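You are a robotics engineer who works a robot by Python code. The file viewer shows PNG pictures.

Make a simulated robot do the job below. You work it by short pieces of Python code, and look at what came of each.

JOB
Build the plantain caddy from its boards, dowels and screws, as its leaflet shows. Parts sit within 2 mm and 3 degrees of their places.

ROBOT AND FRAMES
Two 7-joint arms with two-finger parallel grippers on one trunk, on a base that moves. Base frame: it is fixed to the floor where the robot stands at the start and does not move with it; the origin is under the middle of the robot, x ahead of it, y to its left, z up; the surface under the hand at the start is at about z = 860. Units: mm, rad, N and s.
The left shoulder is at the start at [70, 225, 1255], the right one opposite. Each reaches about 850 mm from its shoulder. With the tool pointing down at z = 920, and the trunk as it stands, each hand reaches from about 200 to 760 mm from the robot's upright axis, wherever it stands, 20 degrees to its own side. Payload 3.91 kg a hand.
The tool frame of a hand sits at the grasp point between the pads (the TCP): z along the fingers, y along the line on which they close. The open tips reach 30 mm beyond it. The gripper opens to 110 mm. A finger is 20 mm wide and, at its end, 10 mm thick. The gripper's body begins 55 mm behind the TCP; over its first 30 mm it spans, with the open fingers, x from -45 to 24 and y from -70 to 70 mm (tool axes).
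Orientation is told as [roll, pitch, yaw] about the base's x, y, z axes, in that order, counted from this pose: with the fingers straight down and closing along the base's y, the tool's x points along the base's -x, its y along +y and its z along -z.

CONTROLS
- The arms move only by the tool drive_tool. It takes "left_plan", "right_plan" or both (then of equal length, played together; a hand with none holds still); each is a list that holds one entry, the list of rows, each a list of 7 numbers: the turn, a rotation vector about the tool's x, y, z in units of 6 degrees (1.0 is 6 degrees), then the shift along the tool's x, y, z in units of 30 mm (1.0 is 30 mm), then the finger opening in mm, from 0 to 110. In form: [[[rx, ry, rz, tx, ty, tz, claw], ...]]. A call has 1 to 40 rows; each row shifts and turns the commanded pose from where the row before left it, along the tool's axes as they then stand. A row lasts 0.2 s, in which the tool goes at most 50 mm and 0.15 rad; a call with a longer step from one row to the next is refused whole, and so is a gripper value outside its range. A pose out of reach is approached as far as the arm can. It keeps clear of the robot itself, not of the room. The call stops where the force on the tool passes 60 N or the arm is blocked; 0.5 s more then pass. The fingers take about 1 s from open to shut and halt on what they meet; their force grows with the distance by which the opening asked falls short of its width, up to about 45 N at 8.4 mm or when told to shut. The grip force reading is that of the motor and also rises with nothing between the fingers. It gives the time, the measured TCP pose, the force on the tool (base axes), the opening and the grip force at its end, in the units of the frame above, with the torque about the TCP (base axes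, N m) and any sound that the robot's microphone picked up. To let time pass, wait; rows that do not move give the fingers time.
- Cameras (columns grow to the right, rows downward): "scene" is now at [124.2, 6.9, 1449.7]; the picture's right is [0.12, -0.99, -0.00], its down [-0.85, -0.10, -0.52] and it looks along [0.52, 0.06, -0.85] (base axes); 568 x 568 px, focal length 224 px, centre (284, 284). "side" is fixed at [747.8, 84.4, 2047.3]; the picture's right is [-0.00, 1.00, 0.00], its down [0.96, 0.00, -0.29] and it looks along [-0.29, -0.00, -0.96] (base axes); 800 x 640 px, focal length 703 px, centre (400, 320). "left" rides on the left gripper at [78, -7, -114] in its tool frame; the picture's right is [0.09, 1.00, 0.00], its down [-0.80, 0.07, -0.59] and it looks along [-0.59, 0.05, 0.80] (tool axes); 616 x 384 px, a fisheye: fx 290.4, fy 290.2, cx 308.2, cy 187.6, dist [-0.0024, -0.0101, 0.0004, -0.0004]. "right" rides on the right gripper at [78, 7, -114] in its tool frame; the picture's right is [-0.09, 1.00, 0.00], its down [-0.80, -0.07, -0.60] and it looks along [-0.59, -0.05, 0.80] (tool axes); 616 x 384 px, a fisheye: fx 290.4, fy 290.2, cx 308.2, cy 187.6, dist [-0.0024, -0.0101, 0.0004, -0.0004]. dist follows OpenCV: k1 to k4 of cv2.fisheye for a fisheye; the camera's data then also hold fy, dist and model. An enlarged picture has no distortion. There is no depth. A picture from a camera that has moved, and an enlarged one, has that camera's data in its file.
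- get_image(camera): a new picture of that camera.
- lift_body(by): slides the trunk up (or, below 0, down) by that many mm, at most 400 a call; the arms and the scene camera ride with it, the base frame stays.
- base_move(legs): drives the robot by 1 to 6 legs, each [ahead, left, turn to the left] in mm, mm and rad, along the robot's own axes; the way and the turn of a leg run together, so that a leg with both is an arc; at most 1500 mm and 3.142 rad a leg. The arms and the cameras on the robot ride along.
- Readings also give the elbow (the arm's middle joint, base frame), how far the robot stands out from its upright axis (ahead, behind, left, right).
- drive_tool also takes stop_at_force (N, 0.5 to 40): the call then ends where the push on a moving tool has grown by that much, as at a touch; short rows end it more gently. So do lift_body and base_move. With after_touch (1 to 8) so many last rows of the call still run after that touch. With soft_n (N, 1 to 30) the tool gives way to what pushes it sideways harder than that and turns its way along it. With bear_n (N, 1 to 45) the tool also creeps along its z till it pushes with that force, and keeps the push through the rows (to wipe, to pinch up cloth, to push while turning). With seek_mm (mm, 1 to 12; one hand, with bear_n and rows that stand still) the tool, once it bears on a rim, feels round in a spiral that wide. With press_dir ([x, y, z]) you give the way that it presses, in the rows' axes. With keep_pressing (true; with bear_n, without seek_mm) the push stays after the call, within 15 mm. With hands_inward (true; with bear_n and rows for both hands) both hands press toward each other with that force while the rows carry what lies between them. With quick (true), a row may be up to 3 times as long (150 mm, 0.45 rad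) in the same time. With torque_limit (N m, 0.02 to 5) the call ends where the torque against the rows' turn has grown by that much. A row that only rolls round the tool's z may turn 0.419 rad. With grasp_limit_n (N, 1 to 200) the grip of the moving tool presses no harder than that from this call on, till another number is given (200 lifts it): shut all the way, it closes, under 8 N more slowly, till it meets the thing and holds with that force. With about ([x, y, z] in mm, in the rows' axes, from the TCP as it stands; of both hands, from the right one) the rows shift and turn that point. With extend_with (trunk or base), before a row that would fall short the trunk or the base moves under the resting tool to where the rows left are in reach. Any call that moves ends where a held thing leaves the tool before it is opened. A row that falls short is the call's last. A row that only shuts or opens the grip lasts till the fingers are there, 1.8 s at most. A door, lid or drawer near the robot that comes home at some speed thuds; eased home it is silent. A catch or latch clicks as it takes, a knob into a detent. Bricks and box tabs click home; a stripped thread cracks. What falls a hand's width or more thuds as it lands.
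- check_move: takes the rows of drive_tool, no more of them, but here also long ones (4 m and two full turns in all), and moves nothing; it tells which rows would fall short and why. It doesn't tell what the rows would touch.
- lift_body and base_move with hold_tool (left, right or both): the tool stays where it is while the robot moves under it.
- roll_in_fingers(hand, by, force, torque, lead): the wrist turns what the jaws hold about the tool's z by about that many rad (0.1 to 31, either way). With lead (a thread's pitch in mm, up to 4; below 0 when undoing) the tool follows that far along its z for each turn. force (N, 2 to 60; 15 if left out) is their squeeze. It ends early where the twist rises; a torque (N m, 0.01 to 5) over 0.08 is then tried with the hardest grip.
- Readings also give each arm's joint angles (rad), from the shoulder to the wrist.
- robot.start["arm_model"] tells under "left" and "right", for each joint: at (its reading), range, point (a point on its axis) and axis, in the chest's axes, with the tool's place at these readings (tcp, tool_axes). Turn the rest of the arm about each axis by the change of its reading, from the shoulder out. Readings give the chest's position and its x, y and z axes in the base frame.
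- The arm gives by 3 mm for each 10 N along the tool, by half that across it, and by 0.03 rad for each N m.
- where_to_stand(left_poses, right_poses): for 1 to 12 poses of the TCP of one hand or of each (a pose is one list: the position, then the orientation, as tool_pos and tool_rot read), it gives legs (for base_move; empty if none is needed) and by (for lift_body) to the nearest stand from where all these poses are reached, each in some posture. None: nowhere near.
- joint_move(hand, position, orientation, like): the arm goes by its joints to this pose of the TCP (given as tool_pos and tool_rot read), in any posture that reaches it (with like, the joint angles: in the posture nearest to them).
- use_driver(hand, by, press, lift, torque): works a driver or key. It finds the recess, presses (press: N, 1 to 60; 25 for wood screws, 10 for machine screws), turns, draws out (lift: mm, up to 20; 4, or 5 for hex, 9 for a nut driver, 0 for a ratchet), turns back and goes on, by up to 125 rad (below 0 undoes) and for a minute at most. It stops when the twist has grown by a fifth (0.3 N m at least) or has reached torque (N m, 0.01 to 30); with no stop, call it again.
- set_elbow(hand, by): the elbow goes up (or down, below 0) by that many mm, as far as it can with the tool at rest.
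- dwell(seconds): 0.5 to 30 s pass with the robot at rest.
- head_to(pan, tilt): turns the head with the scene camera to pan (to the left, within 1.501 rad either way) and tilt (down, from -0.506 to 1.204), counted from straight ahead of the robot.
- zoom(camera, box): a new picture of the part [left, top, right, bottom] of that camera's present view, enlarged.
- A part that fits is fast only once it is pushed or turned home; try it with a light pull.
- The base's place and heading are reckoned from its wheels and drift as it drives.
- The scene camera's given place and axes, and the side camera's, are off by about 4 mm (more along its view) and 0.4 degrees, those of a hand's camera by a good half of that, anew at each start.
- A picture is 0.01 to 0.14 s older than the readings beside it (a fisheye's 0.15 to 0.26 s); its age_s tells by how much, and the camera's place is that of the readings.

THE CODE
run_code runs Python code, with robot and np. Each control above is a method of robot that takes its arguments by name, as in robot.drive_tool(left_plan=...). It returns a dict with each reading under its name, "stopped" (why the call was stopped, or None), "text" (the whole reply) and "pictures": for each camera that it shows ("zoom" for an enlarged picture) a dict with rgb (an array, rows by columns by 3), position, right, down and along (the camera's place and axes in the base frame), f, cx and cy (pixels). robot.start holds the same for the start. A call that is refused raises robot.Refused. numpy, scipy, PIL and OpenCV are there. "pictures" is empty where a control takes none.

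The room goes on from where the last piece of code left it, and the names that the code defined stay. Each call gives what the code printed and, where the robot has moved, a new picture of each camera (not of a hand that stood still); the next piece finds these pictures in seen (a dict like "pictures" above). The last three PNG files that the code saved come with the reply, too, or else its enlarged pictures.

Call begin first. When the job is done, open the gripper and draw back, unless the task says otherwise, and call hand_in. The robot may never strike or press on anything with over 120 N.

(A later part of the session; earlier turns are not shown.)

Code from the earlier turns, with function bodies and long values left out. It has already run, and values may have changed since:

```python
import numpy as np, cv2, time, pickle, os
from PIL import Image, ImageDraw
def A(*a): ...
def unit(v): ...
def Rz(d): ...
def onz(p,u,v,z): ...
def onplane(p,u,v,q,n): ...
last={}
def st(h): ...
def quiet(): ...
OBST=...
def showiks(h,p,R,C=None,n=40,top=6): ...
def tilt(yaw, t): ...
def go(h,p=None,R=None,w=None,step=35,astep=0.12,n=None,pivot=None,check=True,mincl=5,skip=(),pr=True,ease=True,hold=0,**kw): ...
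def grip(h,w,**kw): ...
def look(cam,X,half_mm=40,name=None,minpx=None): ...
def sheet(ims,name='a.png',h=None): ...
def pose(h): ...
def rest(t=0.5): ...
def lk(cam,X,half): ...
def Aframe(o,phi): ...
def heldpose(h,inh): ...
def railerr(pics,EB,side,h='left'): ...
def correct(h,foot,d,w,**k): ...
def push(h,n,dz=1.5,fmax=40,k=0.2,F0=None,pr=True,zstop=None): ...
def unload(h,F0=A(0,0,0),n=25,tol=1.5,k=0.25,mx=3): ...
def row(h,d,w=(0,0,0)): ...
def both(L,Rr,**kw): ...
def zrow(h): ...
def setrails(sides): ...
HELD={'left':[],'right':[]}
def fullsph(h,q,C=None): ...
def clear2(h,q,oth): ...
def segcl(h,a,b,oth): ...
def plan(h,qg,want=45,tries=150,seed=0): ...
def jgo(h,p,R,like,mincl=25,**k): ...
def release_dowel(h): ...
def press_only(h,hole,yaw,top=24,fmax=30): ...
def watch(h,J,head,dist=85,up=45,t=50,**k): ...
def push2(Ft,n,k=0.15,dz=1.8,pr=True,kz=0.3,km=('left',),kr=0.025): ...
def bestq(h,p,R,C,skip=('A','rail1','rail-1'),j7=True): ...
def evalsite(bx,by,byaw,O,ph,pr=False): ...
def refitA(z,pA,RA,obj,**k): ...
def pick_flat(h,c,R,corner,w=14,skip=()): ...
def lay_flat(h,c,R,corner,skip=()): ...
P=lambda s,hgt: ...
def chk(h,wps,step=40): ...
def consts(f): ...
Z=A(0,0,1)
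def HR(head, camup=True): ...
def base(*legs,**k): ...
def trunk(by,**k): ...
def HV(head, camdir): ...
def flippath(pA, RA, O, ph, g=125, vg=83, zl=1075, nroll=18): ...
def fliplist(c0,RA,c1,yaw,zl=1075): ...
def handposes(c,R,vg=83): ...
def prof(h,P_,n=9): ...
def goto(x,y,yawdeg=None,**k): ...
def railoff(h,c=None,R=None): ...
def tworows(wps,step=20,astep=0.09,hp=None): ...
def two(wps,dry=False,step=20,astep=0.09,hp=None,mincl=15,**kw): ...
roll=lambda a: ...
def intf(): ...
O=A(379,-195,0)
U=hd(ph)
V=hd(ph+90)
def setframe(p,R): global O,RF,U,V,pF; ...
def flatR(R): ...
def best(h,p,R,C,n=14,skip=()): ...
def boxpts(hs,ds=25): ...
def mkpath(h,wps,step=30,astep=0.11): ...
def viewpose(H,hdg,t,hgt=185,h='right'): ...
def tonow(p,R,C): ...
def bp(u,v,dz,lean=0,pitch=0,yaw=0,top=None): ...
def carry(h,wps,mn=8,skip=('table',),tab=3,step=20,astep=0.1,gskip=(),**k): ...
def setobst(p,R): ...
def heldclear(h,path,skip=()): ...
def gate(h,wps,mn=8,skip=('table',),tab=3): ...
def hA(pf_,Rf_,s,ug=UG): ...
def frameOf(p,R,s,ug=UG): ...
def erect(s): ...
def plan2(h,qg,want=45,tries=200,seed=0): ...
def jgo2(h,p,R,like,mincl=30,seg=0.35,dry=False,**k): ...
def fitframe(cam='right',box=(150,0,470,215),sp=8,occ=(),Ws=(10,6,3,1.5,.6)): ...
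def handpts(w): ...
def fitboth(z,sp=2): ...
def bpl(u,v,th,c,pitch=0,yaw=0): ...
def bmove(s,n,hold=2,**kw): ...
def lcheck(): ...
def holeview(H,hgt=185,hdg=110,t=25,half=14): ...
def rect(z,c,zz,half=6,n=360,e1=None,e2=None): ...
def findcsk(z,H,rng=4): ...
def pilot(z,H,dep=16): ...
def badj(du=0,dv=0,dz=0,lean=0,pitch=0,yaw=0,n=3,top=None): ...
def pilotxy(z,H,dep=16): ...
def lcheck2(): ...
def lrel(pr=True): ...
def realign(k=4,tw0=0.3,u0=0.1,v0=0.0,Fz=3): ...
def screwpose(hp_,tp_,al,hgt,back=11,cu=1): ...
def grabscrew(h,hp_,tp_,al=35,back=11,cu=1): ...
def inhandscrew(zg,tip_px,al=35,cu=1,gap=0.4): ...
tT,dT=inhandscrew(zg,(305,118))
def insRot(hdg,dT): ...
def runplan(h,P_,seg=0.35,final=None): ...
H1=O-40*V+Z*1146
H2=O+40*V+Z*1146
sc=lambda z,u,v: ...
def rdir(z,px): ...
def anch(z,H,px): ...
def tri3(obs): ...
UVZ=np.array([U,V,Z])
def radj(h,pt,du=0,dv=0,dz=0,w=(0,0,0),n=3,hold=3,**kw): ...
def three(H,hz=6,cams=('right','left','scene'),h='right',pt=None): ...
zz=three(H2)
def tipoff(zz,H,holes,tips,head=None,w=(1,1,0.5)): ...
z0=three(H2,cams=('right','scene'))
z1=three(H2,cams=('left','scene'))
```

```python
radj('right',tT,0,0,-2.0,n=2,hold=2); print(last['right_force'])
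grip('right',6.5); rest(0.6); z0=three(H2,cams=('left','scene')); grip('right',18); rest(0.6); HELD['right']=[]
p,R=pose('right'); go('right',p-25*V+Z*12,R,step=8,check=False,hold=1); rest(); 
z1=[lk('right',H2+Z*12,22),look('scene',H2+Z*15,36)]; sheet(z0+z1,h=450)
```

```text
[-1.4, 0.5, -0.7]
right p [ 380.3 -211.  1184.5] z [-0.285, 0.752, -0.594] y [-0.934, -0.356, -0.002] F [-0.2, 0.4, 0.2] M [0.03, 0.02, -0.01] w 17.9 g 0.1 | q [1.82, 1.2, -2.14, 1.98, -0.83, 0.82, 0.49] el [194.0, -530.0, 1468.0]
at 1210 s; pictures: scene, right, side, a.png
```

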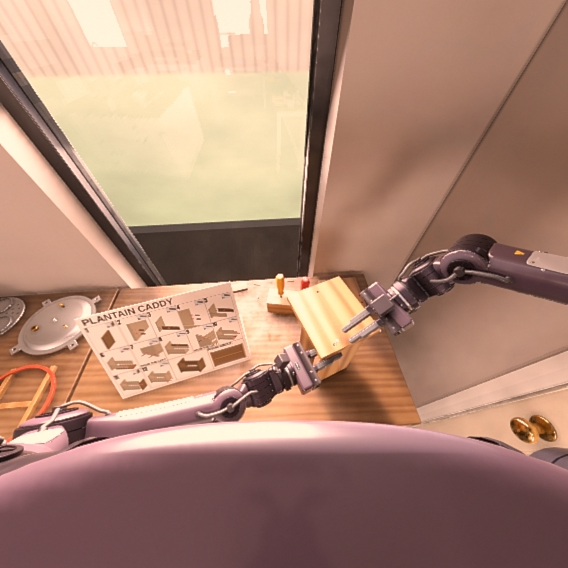

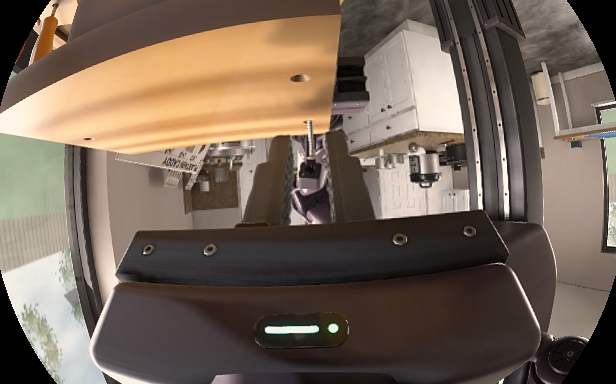

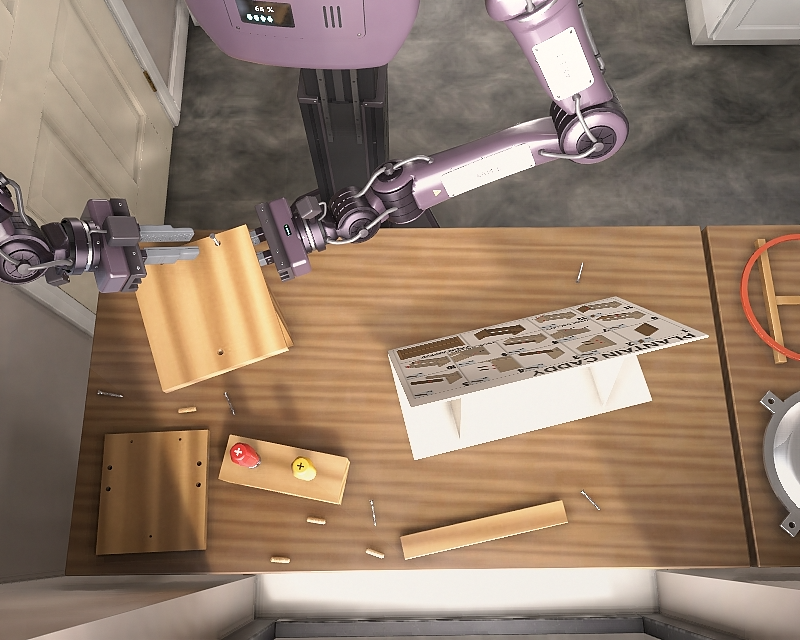

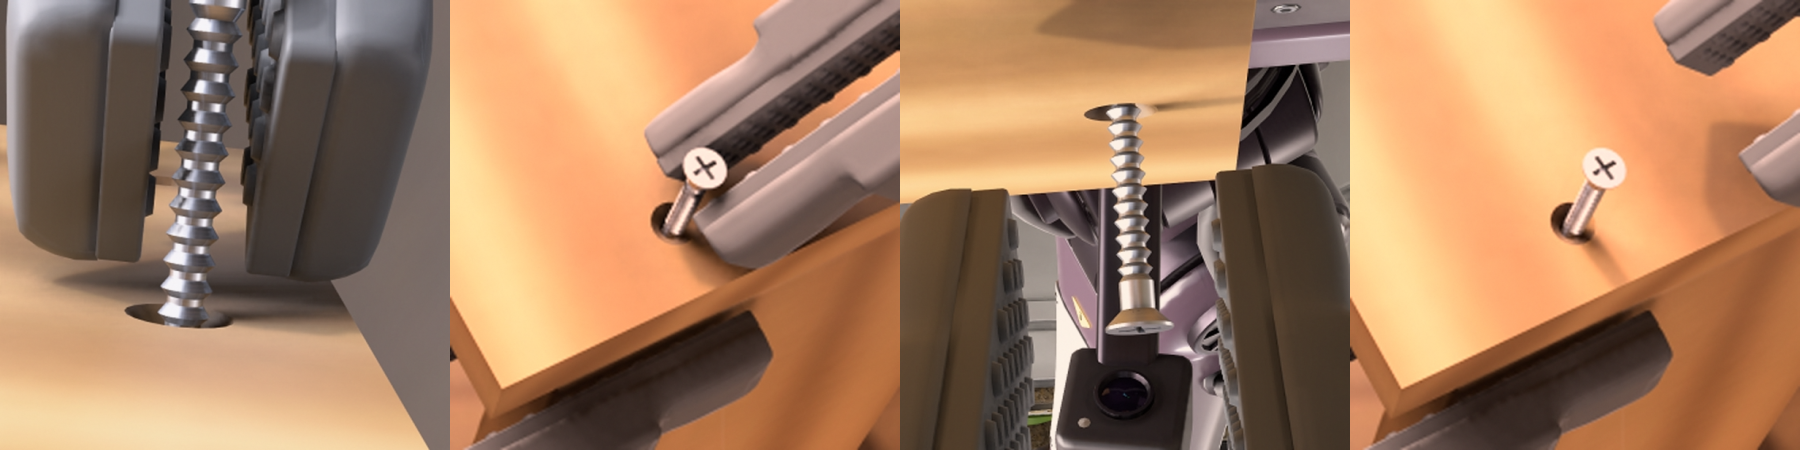

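```python
def headh(z,H,hole,head,S=450):
    k=z['rgb'].shape[0]/S; a=anch(z,H,(hole[0]*k,hole[1]*k)); n=z['position']-H; n[2]=0; X=onplane(a,head[0]*k,head[1]*k,H,unit(n)); return UVZ@(X-H)
print(headh(z1[0],H2,(222,113),(240,328)))
a=anch(z1[1],H2,(224*568/450,222*568/450)); print(UVZ@(onz(a,254*568/450,167*568/450,1146+24.5)-H2))
Image.fromarray(z1[0]['rgb']).resize((1232,1232)).save('a.png')
```

```text
[-0.35  0.01 24.74]
[-0.55 -0.8  24.5 ]
at 1210 s; pictures: a.png
```

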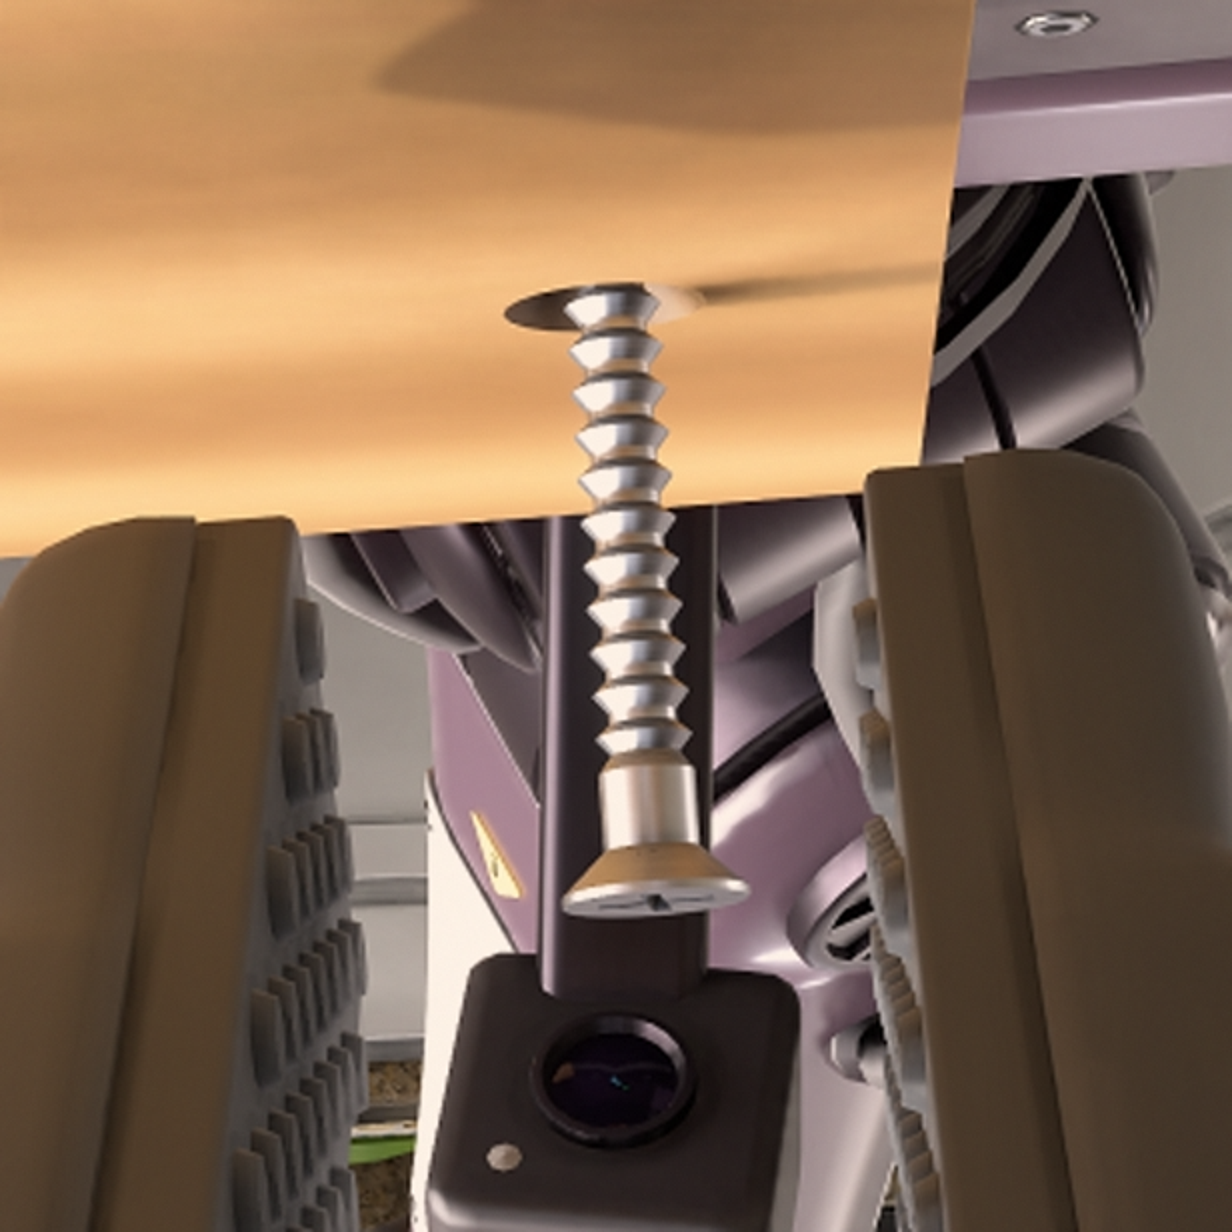

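```python
OBST['scr2']=(H2+Z*12,np.eye(3),A(4,4,13))
h3,t3=A(515,-424,864),A(521,-383,862)
for al in (25,35,45):
    print(al); showiks('right',*screwpose(h3,t3,al,3),n=50,top=6)
```

```text
25
  q [0.51, 0.01, 0.82, 0.88, 0.06, -1.52, 0.9] mg 0.41 el [243.0, -281.0, 1191.0] (32, 'A7') 61
  q [0.55, 0.0, 0.8, 0.85, 0.37, -1.5, 0.61] mg 0.41 el [254.0, -279.0, 1197.0] (20, 'A7') 58
  q [1.13, 0.73, -2.07, 0.81, -0.56, 0.65, -2.7] mg 0.30 el [284.0, -453.0, 1337.0] (79, 'table16') 209
  q [0.7, 0.03, 0.89, 0.66, 0.88, -1.37, 0.11] mg 0.43 el [287.0, -290.0, 1225.0] (16, 'A7') 69
  q [0.85, 0.56, -0.96, 0.31, -1.21, 0.08, 2.73] mg 0.25 el [283.0, -410.0, 1281.0] (79, 'table16') 169
  q [0.72, 0.5, -0.13, 0.27, -1.23, -0.61, 2.36] mg 0.24 el [268.0, -405.0, 1260.0] (58, 'wallR11') 160
35
  q [0.63, 0.1, 0.97, 0.66, 0.26, -1.54, 0.61] mg 0.46 el [269.0, -310.0, 1213.0] (45, 'A7') 81
  q [0.6, 0.11, 0.99, 0.68, -0.09, -1.55, 0.92] mg 0.45 el [259.0, -313.0, 1207.0] (56, 'A7') 83
  q [1.05, 0.69, -2.1, 0.63, -0.38, 0.93, -2.64] mg 0.36 el [281.0, -443.0, 1317.0] (71, 'table16') 199
  q [0.82, 0.22, 1.08, 0.32, 0.84, -1.33, 0.05] mg 0.29 el [300.0, -348.0, 1256.0] (69, 'A7') 117
  q [1.11, 0.68, -2.4, 0.68, 0.06, 0.94, -2.25] mg 0.16 el [286.0, -445.0, 1326.0] (71, 'table16') 202
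  q [0.99, 0.63, -1.88, 0.48, -0.69, 0.91, -2.93] mg 0.07 el [285.0, -428.0, 1301.0] (71, 'table16') 185
45
  q [0.82, 0.5, -2.09, 0.12, 0.08, 1.32, -2.31] mg 0.09 el [270.0, -394.0, 1254.0] (45, 'wallR12') 150
  q [0.76, 0.38, 1.1, 0.12, 0.05, -1.44, 0.72] mg 0.09 el [274.0, -392.0, 1256.0] (45, 'wallR12') 149
at 1210 s; pictures: none, as the robot has not moved
```

```python
p,R=pose('right'); go('right',p-40*V+Z*70,R,pr=False,w=60,mincl=5)
pv,Rv=viewpose(H1,110,25,250); jgo2('right',pv,Rv,A(1.92,1.25,-1.8,2.13,-1.35,0.57,-2.59),mincl=35)
za=holeview(H1,205); ca,ia=pilot(za,H1); print(ca,pilotxy(za,H1)); lrel(); sheet([za,ia],h=500)
```

```text
direct (51.1927318356519, 'wallR5')
right p [ 390.7 -259.4 1258.8] z [-0.146, 0.401, -0.904] y [0.939, 0.344, 0.001] F [0.1, 0.0, -0.5] M [0.05, 0.01, -0.01] w 59.8 g 0.1 | q [2.03, 1.21, -1.87, 2.11, -1.37, 0.59, -2.58] el [184.0, -533.0, 1494.0] 
[ 389.51 -237.05 1146.  ] [8.46 1.   1.4 ]
L top [ 1.86 -0.31 -0.02] foot [ 2.42 -1.65] twist 0.78 | frame [ 374.42 -198.7  1128.71] 20.60 F [0.2, 0.8, 0.6]
at 1219 s; pictures: scene, right, side, a.png
```

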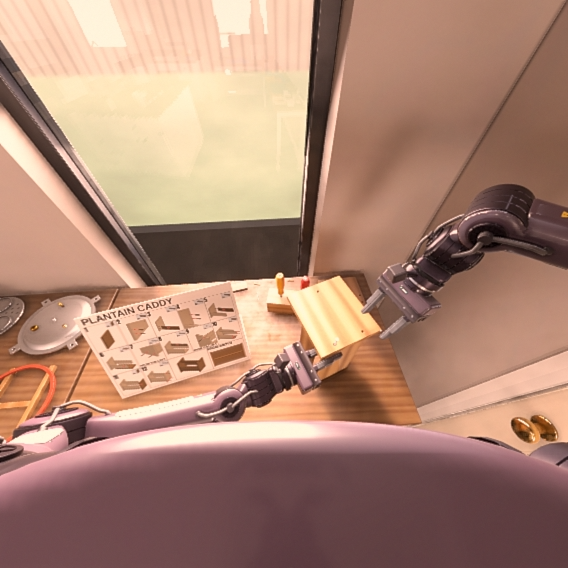

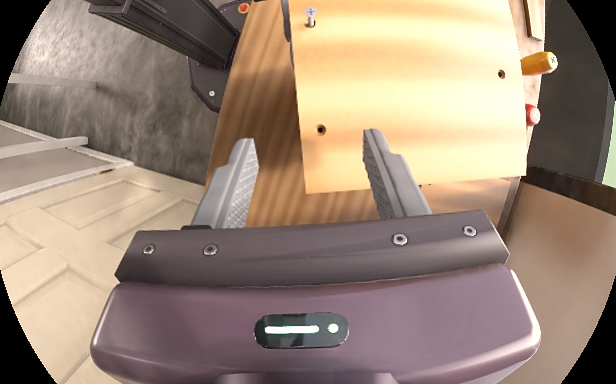

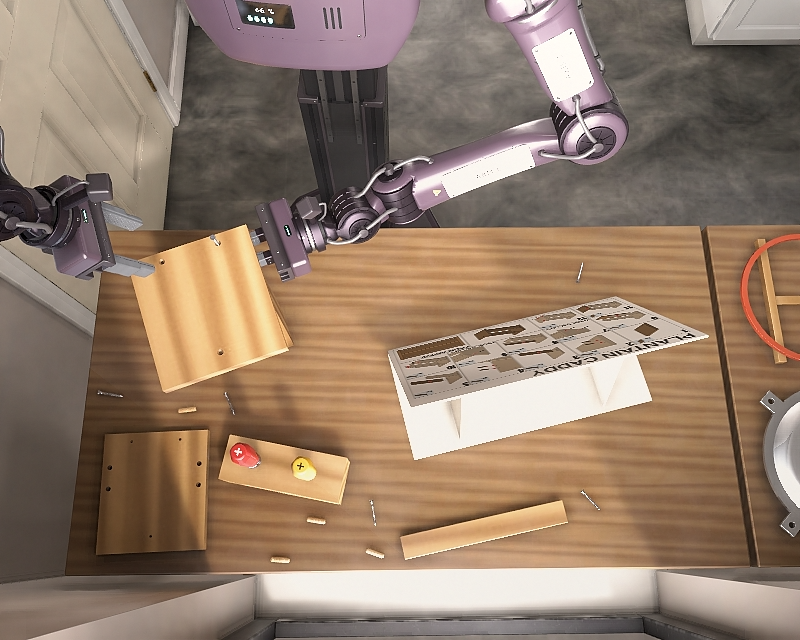

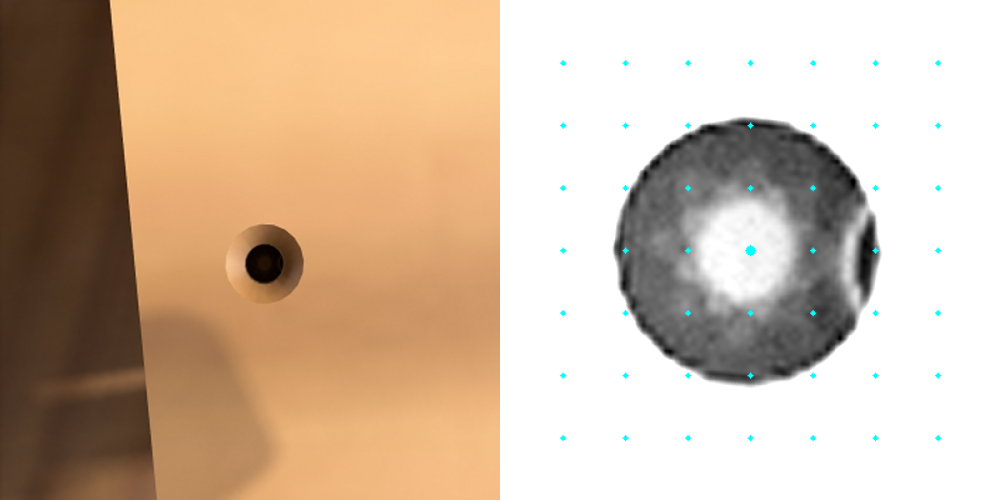

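```python
grip('left',0); rest(); st('left'); 
def hv(H,half=14):
    z=lk('right',H,half); c,im=pilot(z,H); e=pilotxy(z,H); print('  hole',c,'pilot',e); return e,im
e,i0=hv(H1); realign(k=5,tw0=0.3,u0=0.1,v0=-0.3); H1=O-40*V+Z*1146; H2=O+40*V+Z*1146; rest(); e,i1=hv(H1)
zc=look('scene',H2+Z*15,36); zl=lk('left',H2+Z*6,14); sheet([i0,i1,zc,zl],h=450)
```

```text
left p [ 359.3 -153.3 1089.5] z [0.365, -0.931, 0.003] y [-0.931, -0.365, -0.003] F [-0.7, -0.8, -0.4] M [0.02, 0.01, 0.02] w 15.6 g 45.2 | q [0.27, 0.63, -1.41, 1.86, 0.28, 0.19, -2.71] el [194.0, 351.0, 1199.0] 
  hole [ 389.22 -236.83 1146.  ] pilot [13.59  2.5  -0.2 ]
L top [ 2.14 -0.4   0.18] foot [ 2.35 -1.33] twist 0.78 | frame [ 374.39 -198.76 1128.79] 20.60 F [-0.7, -0.8, -0.4]
left p [ 359.  -153.2 1091.6] z [0.365, -0.931, 0.003] y [-0.931, -0.365, -0.002] F [-0.4, 0.2, 3.5] M [0.06, 0.05, 0.02] w 15.6 g 44.4 | q [0.27, 0.63, -1.41, 1.85, 0.28, 0.19, -2.71] el [194.0, 351.0, 1199.0] 
left p [ 358.5 -155.3 1090.8] z [0.366, -0.931, 0.003] y [-0.931, -0.366, -0.006] F [1.5, 1.3, 2.0] M [0.01, -0.08, 0.1] w 15.6 g 45.0 | q [0.27, 0.63, -1.41, 1.86, 0.28, 0.19, -2.72] el [194.0, 351.0, 1199.0] 
L top [ 1.6  -0.51  0.15] foot [ 2.9  -1.43] twist 0.99 | frame [ 374.04 -199.66 1129.44] 20.39 F [1.5, 1.3, 2.0]
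left p [ 358.  -155.5 1090.8] z [0.354, -0.935, 0.003] y [-0.935, -0.354, -0.008] F [2.2, 1.4, 4.4] M [0.27, -0.01, 0.28] w 15.6 g 44.9 | q [0.28, 0.63, -1.41, 1.86, 0.27, 0.19, -2.71] el [196.0, 355.0, 1201.0] 
L top [ 1.59 -0.55  0.14] foot [ 3.42 -1.51] twist 0.94 | frame [ 372.82 -200.13 1130.02] 19.90 F [2.2, 1.4, 4.4]
left p [ 356.4 -154.2 1091. ] z [0.343, -0.939, 0.004] y [-0.939, -0.343, -0.012] F [3.8, -0.1, 2.6] M [0.23, -0.33, 0.14] w 15.6 g 44.6 | q [0.29, 0.64, -1.41, 1.86, 0.26, 0.2, -2.71] el [196.0, 354.0, 1202.0] 
L top [ 1.41 -0.6   0.13] foot [ 4.4  -1.71] twist 1.08 | frame [ 371.2  -199.15 1130.02] 18.97 F [3.8, -0.1, 2.6]
left p [ 356.2 -153.9 1091. ] z [0.327, -0.945, 0.004] y [-0.945, -0.327, -0.007] F [3.4, 0.1, 1.6] M [0.19, -0.42, 0.16] w 15.6 g 45.3 | q [0.3, 0.64, -1.41, 1.85, 0.25, 0.21, -2.7] el [199.0, 353.0, 1201.0] 
L top [ 1.75 -0.58  0.17] foot [ 3.49 -1.76] twist 0.60 | frame [ 370.37 -199.42 1129.75] 18.56 F [3.4, 0.1, 1.6]
left p [ 354.4 -155.2 1090.7] z [0.326, -0.945, 0.004] y [-0.945, -0.326, -0.011] F [3.4, 1.1, 2.2] M [0.39, -0.49, 0.18] w 15.6 g 45.3 | q [0.3, 0.64, -1.42, 1.86, 0.25, 0.21, -2.71] el [199.0, 353.0, 1201.0] 
L top [ 1.19 -0.65  0.13] foot [ 4.36 -1.96] twist 1.06 | frame [ 368.09 -200.05 1130.06] 18.01 F [3.4, 1.1, 2.2]
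  hole [ 381.74 -238.48 1146.  ] pilot [10.71 -0.75 -1.75]
at 1229 s; pictures: scene, left, side, a.png
```

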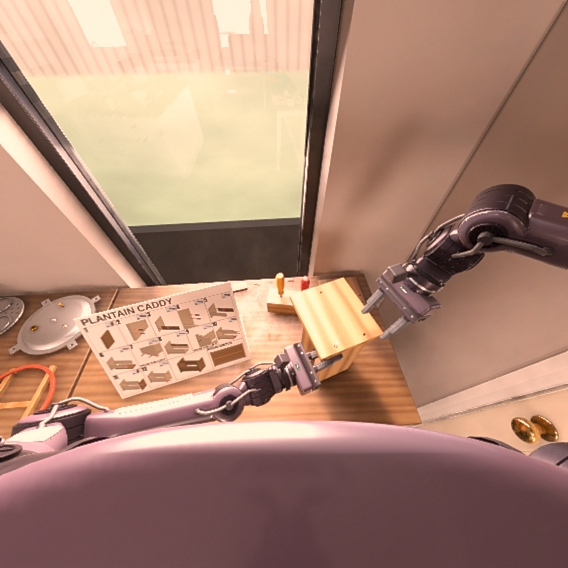

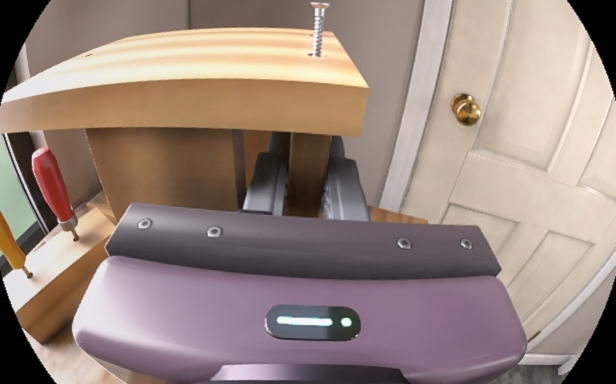

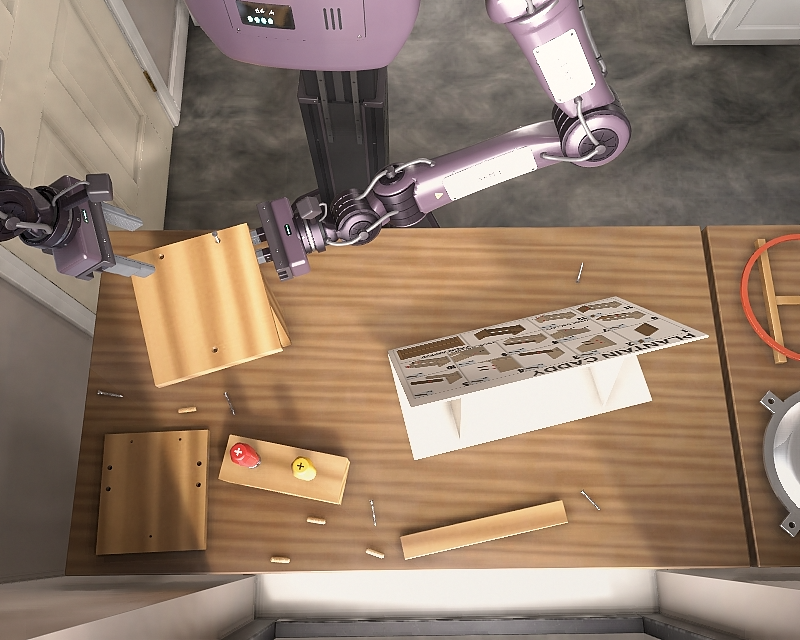

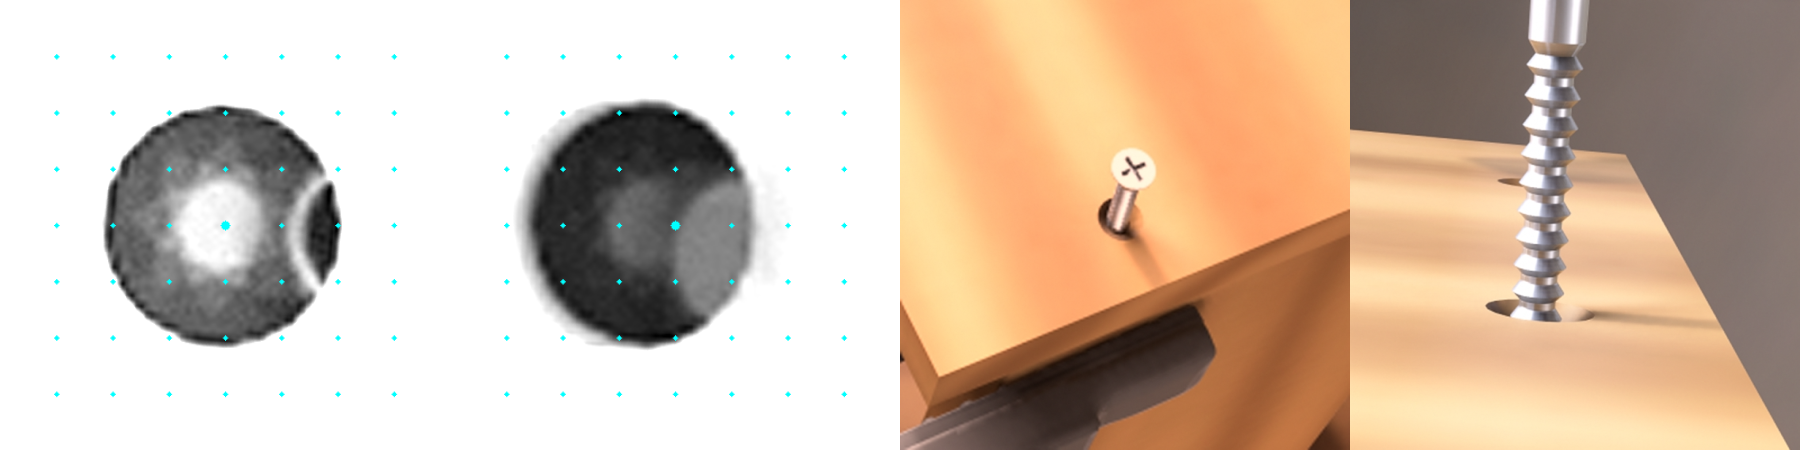

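```python
def upd_frame():
    global H1,H2
    t,f,tw,p3,R3=lrel(); setframe(A(p3[0],p3[1],1130),flatR(R3)); H1=O-40*V+Z*1146; H2=O+40*V+Z*1146; print('   M uvz',np.round(np.array([U,V,Z])@np.array(last['left_moment']),2),'F uvz',np.round(np.array([U,V,Z])@np.array(last['left_force']),1)); return t,f,tw
badj(dz=0.5,du=0.3,lean=0.7); upd_frame()
badj(lean=0.7); upd_frame()
badj(lean=0.5); t,f,tw=upd_frame(); quiet()
```

```text
left p [ 352.  -154.1 1091.4] z [0.322, -0.947, 0.004] y [-0.947, -0.322, 0.014] F [1.5, 0.3, -0.2] M [0.07, -0.35, 0.12] w 15.6 g 45.2 | q [0.29, 0.64, -1.41, 1.86, 0.24, 0.21, -2.68] el [198.0, 355.0, 1202.0] 
L top [0.72 0.3  0.21] foot [-3.76 -1.08] twist 0.78 | frame [ 367.19 -200.   1130.35] 18.04 F [1.5, 0.3, -0.2]
   M uvz [-0.04 -0.35  0.12] F uvz [ 1.5 -0.2 -0.2]
left p [ 352.2 -153.9 1090.6] z [0.324, -0.946, 0.004] y [-0.946, -0.323, 0.027] F [0.9, 0.2, 0.6] M [0.1, -0.27, 0.08] w 15.6 g 45.4 | q [0.29, 0.64, -1.41, 1.86, 0.24, 0.21, -2.68] el [197.0, 354.0, 1202.0] 
L top [0.66 0.39 0.15] foot [-6.38 -1.12] twist 0.88 | frame [ 367.6  -199.46 1129.72] 18.02 F [0.9, 0.2, 0.6]
   M uvz [ 0.01 -0.29  0.08] F uvz [ 0.9 -0.1  0.6]
left p [ 352.5 -154.  1090.6] z [0.32, -0.947, 0.004] y [-0.947, -0.319, 0.033] F [1.7, 1.0, 2.1] M [0.17, -0.4, 0.14] w 15.6 g 45.3 | q [0.29, 0.64, -1.41, 1.86, 0.24, 0.22, -2.67] el [197.0, 354.0, 1202.0] 
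L top [1.03 0.34 0.13] foot [-8.17 -1.26] twist 0.59 | frame [ 368.14 -199.72 1129.83] 18.04 F [1.7, 1.0, 2.1]
   M uvz [ 0.04 -0.43  0.14] F uvz [1.9 0.4 2.1]
at 1233 s; pictures: scene, left, side, q.png
```

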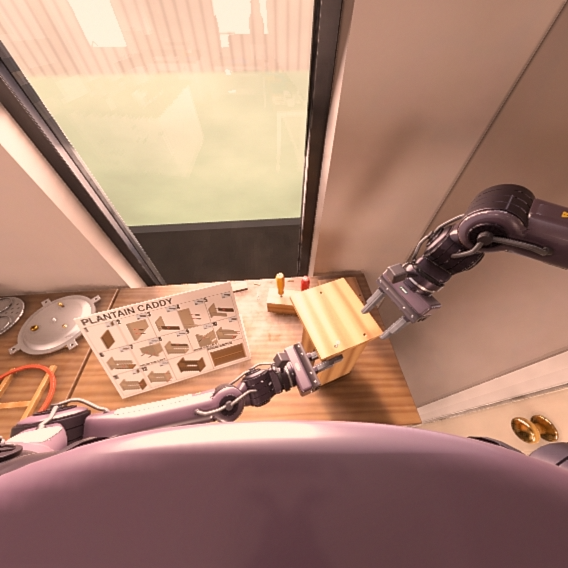

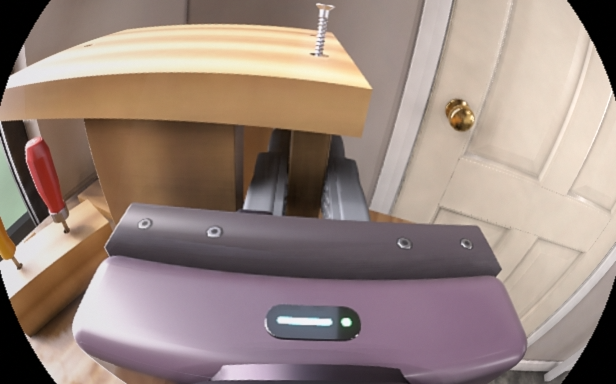

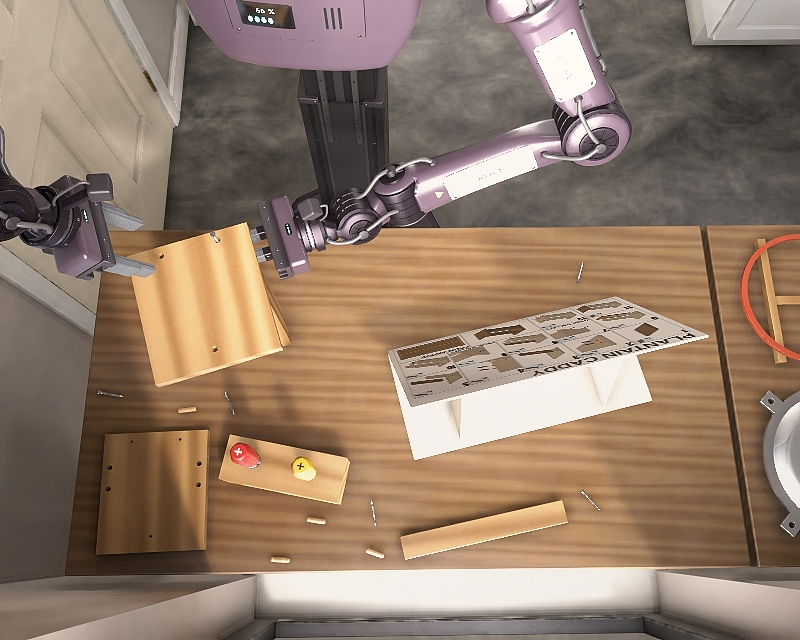

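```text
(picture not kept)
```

```python
for i in range(6):
    ln=-np.clip(np.degrees((t[0]-f[0])/270)*0.6,0,0.7); du=-(t[0]-0.15)*0.8; yw=-(tw-0.35)*0.7
    badj(lean=ln,du=du,yaw=yw,dz=np.clip((last['left_force'][2]-0.5)*0.1,-0.3,0.3)); t,f,tw=upd_frame()
    if f[0]>-1.6 and abs(t[0]-0.15)<0.35: break
za=holeview(H1,205); e,i1=hv(H1); zl=lk('left',H2+Z*14,18); sheet([i1,zl],h=500)
```

```text
left p [ 351.3 -154.3 1091.2] z [0.322, -0.947, 0.005] y [-0.946, -0.321, 0.029] F [0.5, 0.2, 0.7] M [-0.26, -0.26, 0.03] w 15.6 g 44.5 | q [0.29, 0.64, -1.41, 1.86, 0.24, 0.21, -2.67] el [197.0, 354.0, 1202.0] 
L top [0.8  0.29 0.12] foot [-7.27 -1.41] twist 0.81 | frame [ 367.06 -199.79 1129.45] 17.94 F [0.5, 0.2, 0.7]
   M uvz [-0.33 -0.17  0.03] F uvz [0.5 0.  0.7]
left p [ 351.5 -154.3 1091.2] z [0.311, -0.95, 0.005] y [-0.95, -0.311, 0.025] F [0.0, -0.9, -0.2] M [-0.36, 0.03, -0.09] w 15.6 g 44.0 | q [0.29, 0.64, -1.41, 1.86, 0.23, 0.22, -2.67] el [199.0, 355.0, 1205.0] 
L top [0.67 0.27 0.14] foot [-6.15 -1.27] twist 0.36 | frame [ 366.87 -200.31 1130.35] 17.85 F [0.0, -0.9, -0.2]
   M uvz [-0.33  0.14 -0.09] F uvz [-0.3 -0.9 -0.2]
left p [ 351.1 -154.5 1091.3] z [0.313, -0.95, 0.004] y [-0.95, -0.313, 0.017] F [-1.3, 0.1, 3.0] M [-0.07, 0.45, 0.03] w 15.6 g 45.4 | q [0.3, 0.64, -1.41, 1.86, 0.23, 0.22, -2.68] el [200.0, 352.0, 1202.0] 
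L top [0.43 0.2  0.26] foot [-4.73 -1.39] twist 0.53 | frame [ 366.6  -200.15 1129.52] 17.72 F [-1.3, 0.1, 3.0]
   M uvz [0.07 0.45 0.03] F uvz [-1.2  0.5  3. ]
left p [ 351.2 -155.8 1090.1] z [0.306, -0.952, 0.004] y [-0.952, -0.306, 0.003] F [0.0, -0.3, 0.9] M [-0.15, 0.15, -0.12] w 15.6 g 45.0 | q [0.3, 0.64, -1.42, 1.85, 0.23, 0.22, -2.69] el [199.0, 358.0, 1205.0] 
L top [0.73 0.01 0.18] foot [-0.22 -1.49] twist 0.22 | frame [ 365.1  -200.63 1129.63] 17.61 F [0.0, -0.3, 0.9]
   M uvz [-0.1   0.19 -0.12] F uvz [-0.1 -0.3  0.9]
left p [ 351.  -155.9 1090.1] z [0.308, -0.951, 0.006] y [-0.951, -0.308, 0.004] F [-1.6, 0.6, 0.6] M [-0.12, 0.08, -0.05] w 15.6 g 44.7 | q [0.3, 0.64, -1.42, 1.86, 0.23, 0.22, -2.69] el [199.0, 358.0, 1205.0] 
L top [ 0.56 -0.13  0.27] foot [-0.21 -1.46] twist 0.22 | frame [ 365.1  -200.56 1129.66] 17.68 F [-1.6, 0.6, 0.6]
   M uvz [-0.09  0.11 -0.05] F uvz [-1.3  1.1  0.6]
left p [ 352.1 -155.3 1090.2] z [0.315, -0.949, 0.004] y [-0.949, -0.315, -0.002] F [-0.2, 0.6, -0.3] M [0.02, 0.15, -0.07] w 15.6 g 44.9 | q [0.3, 0.64, -1.42, 1.86, 0.24, 0.22, -2.7] el [202.0, 356.0, 1204.0] 
L top [0.56 0.04 0.29] foot [ 0.79 -1.52] twist 0.57 | frame [ 365.87 -200.96 1129.13] 17.74 F [-0.2, 0.6, -0.3]
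   M uvz [ 0.06  0.14 -0.07] F uvz [-0.   0.6 -0.3]
  hole [ 377.67 -239.19 1146.  ] pilot [25.87  0.75 -0.1 ]
at 1242 s; pictures: scene, right, left, side, a.png
```

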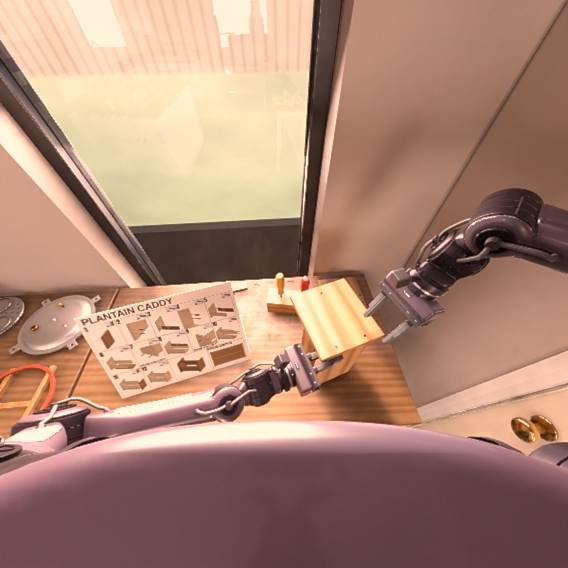

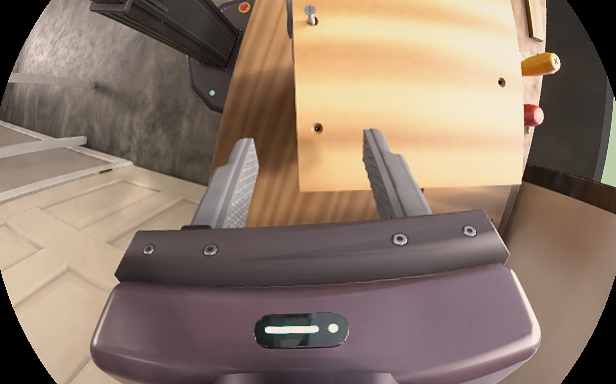

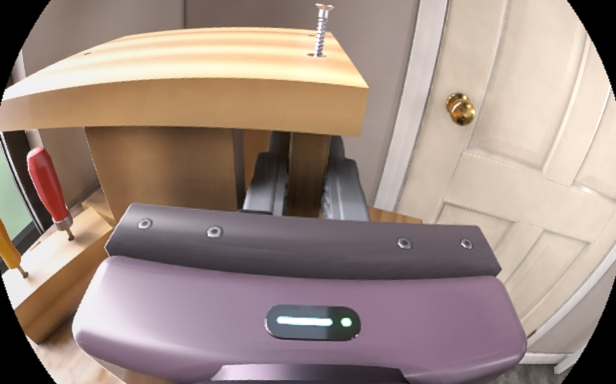

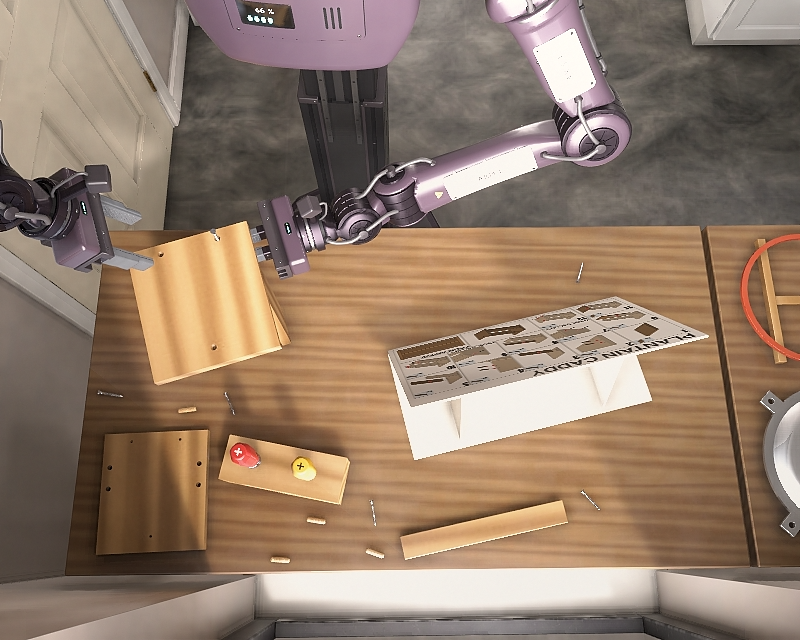

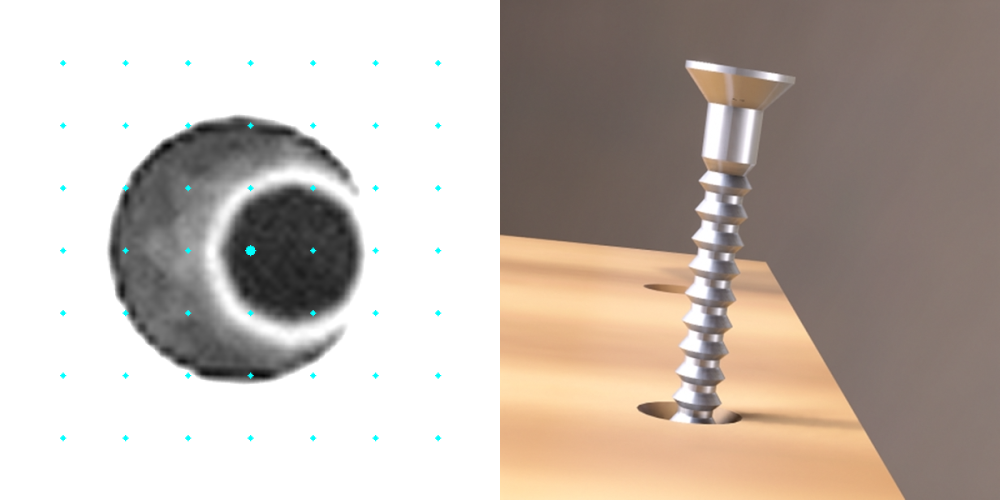

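```python
UVZ=np.array([U,V,Z]); print(headh(zl,H2,(190,412),(241,70),500))
zc=look('scene',H2+Z*15,36); zr=lk('right',H2+Z*12,20); sheet([zc,zr],h=500)
```

```text
[-1.28  0.05 22.05]
at 1242 s; pictures: a.png
```

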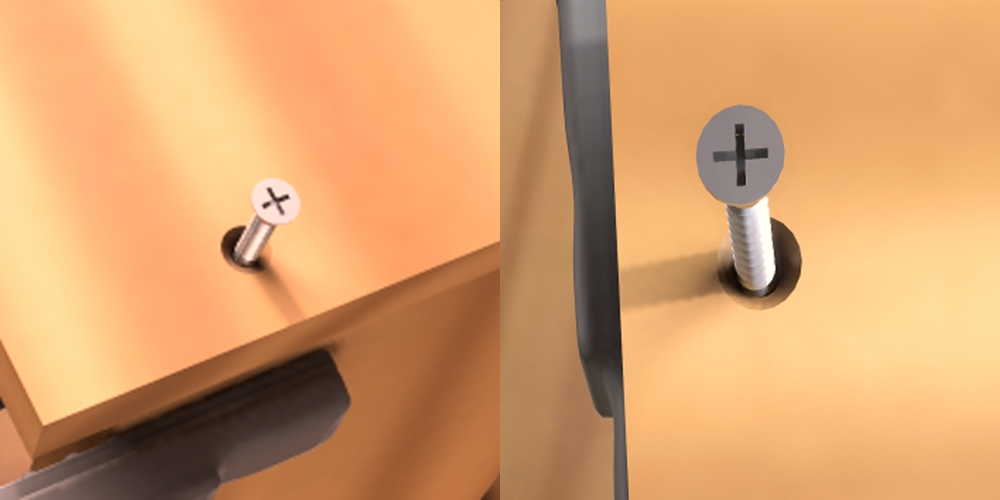

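```python
grip('left',19.5); rest(); st('left'); e,i1=hv(H1); upd_frame(); OBST['botb']=(O+Z*995,np.array([U,V,Z]).T,A(8,61.5,135)); OBST['scr2']=(H2+Z*12,np.eye(3),A(4,4,13))
assert abs(e[1])<1.3
p,R=pose('right'); go('right',A(400,-310,1245),R,w=30,pr=False,mincl=25)
pp,Rp_=screwpose(h3,t3,35,50); wps=[(A(440,-400,1190),tilt(100,25)@Rz(180)),(A(490,-425,1050),tilt(90,30)@Rz(180)),(pp,Rp_)]; chk('right',wps); sheet([i1],h=300)
```

```text
left p [ 352.  -155.7 1090.6] z [0.315, -0.949, 0.006] y [-0.949, -0.315, -0.006] F [-0.1, -0.4, 0.5] M [0.0, 0.04, 0.01] w 19.6 g 0.0 | q [0.3, 0.64, -1.42, 1.86, 0.24, 0.22, -2.7] el [201.0, 355.0, 1204.0] 
  hole [ 375.89 -239.51 1146.  ] pilot [24.78  1.2  -0.3 ]
L top [ 1.76 -0.47  0.76] foot [ 3.25 -2.33] twist 0.81 | frame [ 364.29 -200.84 1128.73] 17.49 F [-0.1, -0.4, 0.5]
   M uvz [0.01 0.04 0.01] F uvz [-0.2 -0.4  0.5]
10 every row is in reach {'ok': True, 'cl': (50, 'wallR5'), 'sc': 207, 'mg': 0.04}
at 1245 s; pictures: scene, right, left, side, a.png
```

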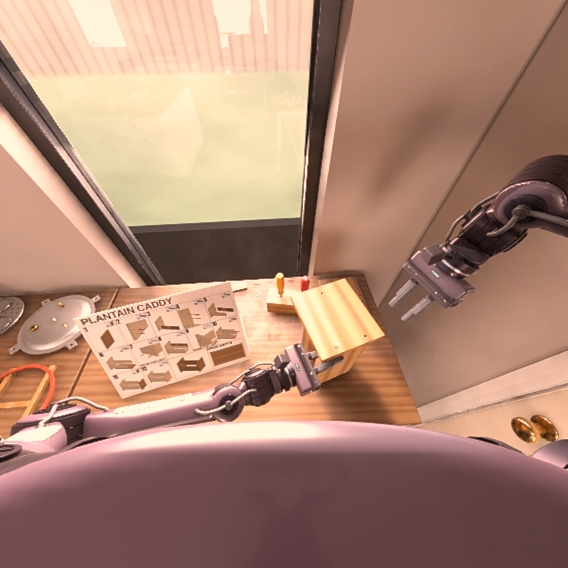

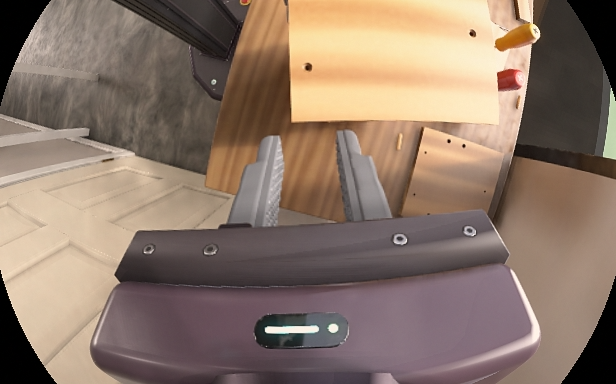

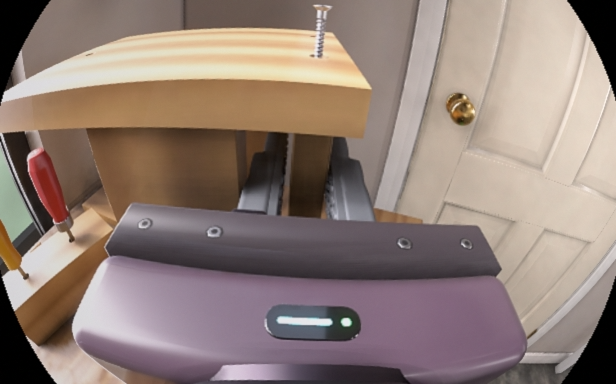

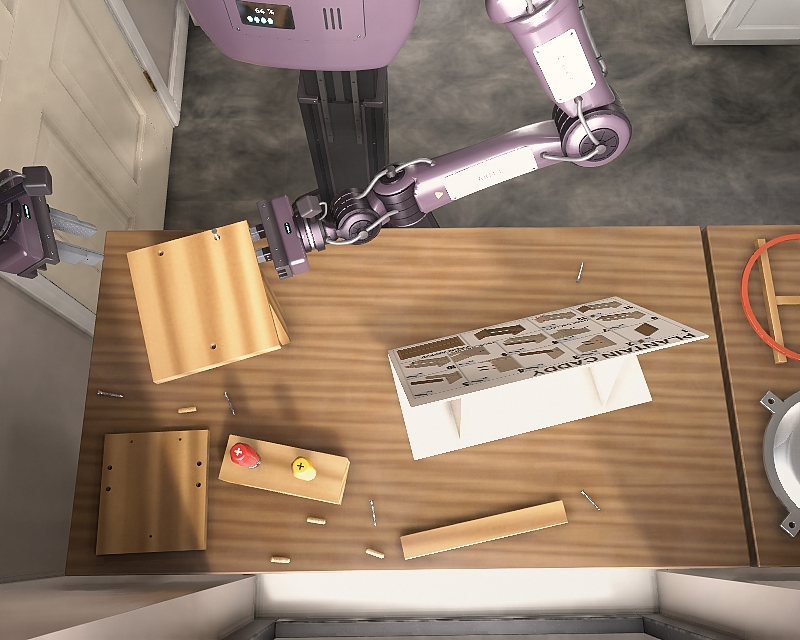

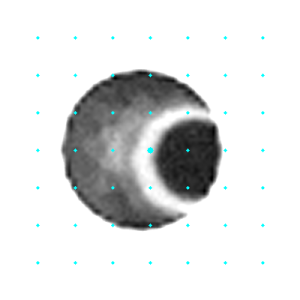

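```python
for p,R in wps: go('right',p,R,pr=False,mincl=25)
rest(0.8); st('right'); zd=lk('right',(h3+t3)/2,35); sheet([zd])
```

```text
right p [ 513.6 -421.6  941. ] z [0.081, 0.57, -0.818] y [0.99, -0.141, -0.001] F [0.0, 0.3, -0.2] M [0.0, -0.02, -0.04] w 29.8 g 0.1 | q [1.23, 0.88, -2.09, 0.95, -0.53, 0.81, -2.7] el [263.0, -484.0, 1358.0]
at 1251 s; pictures: scene, right, side, a.png
```

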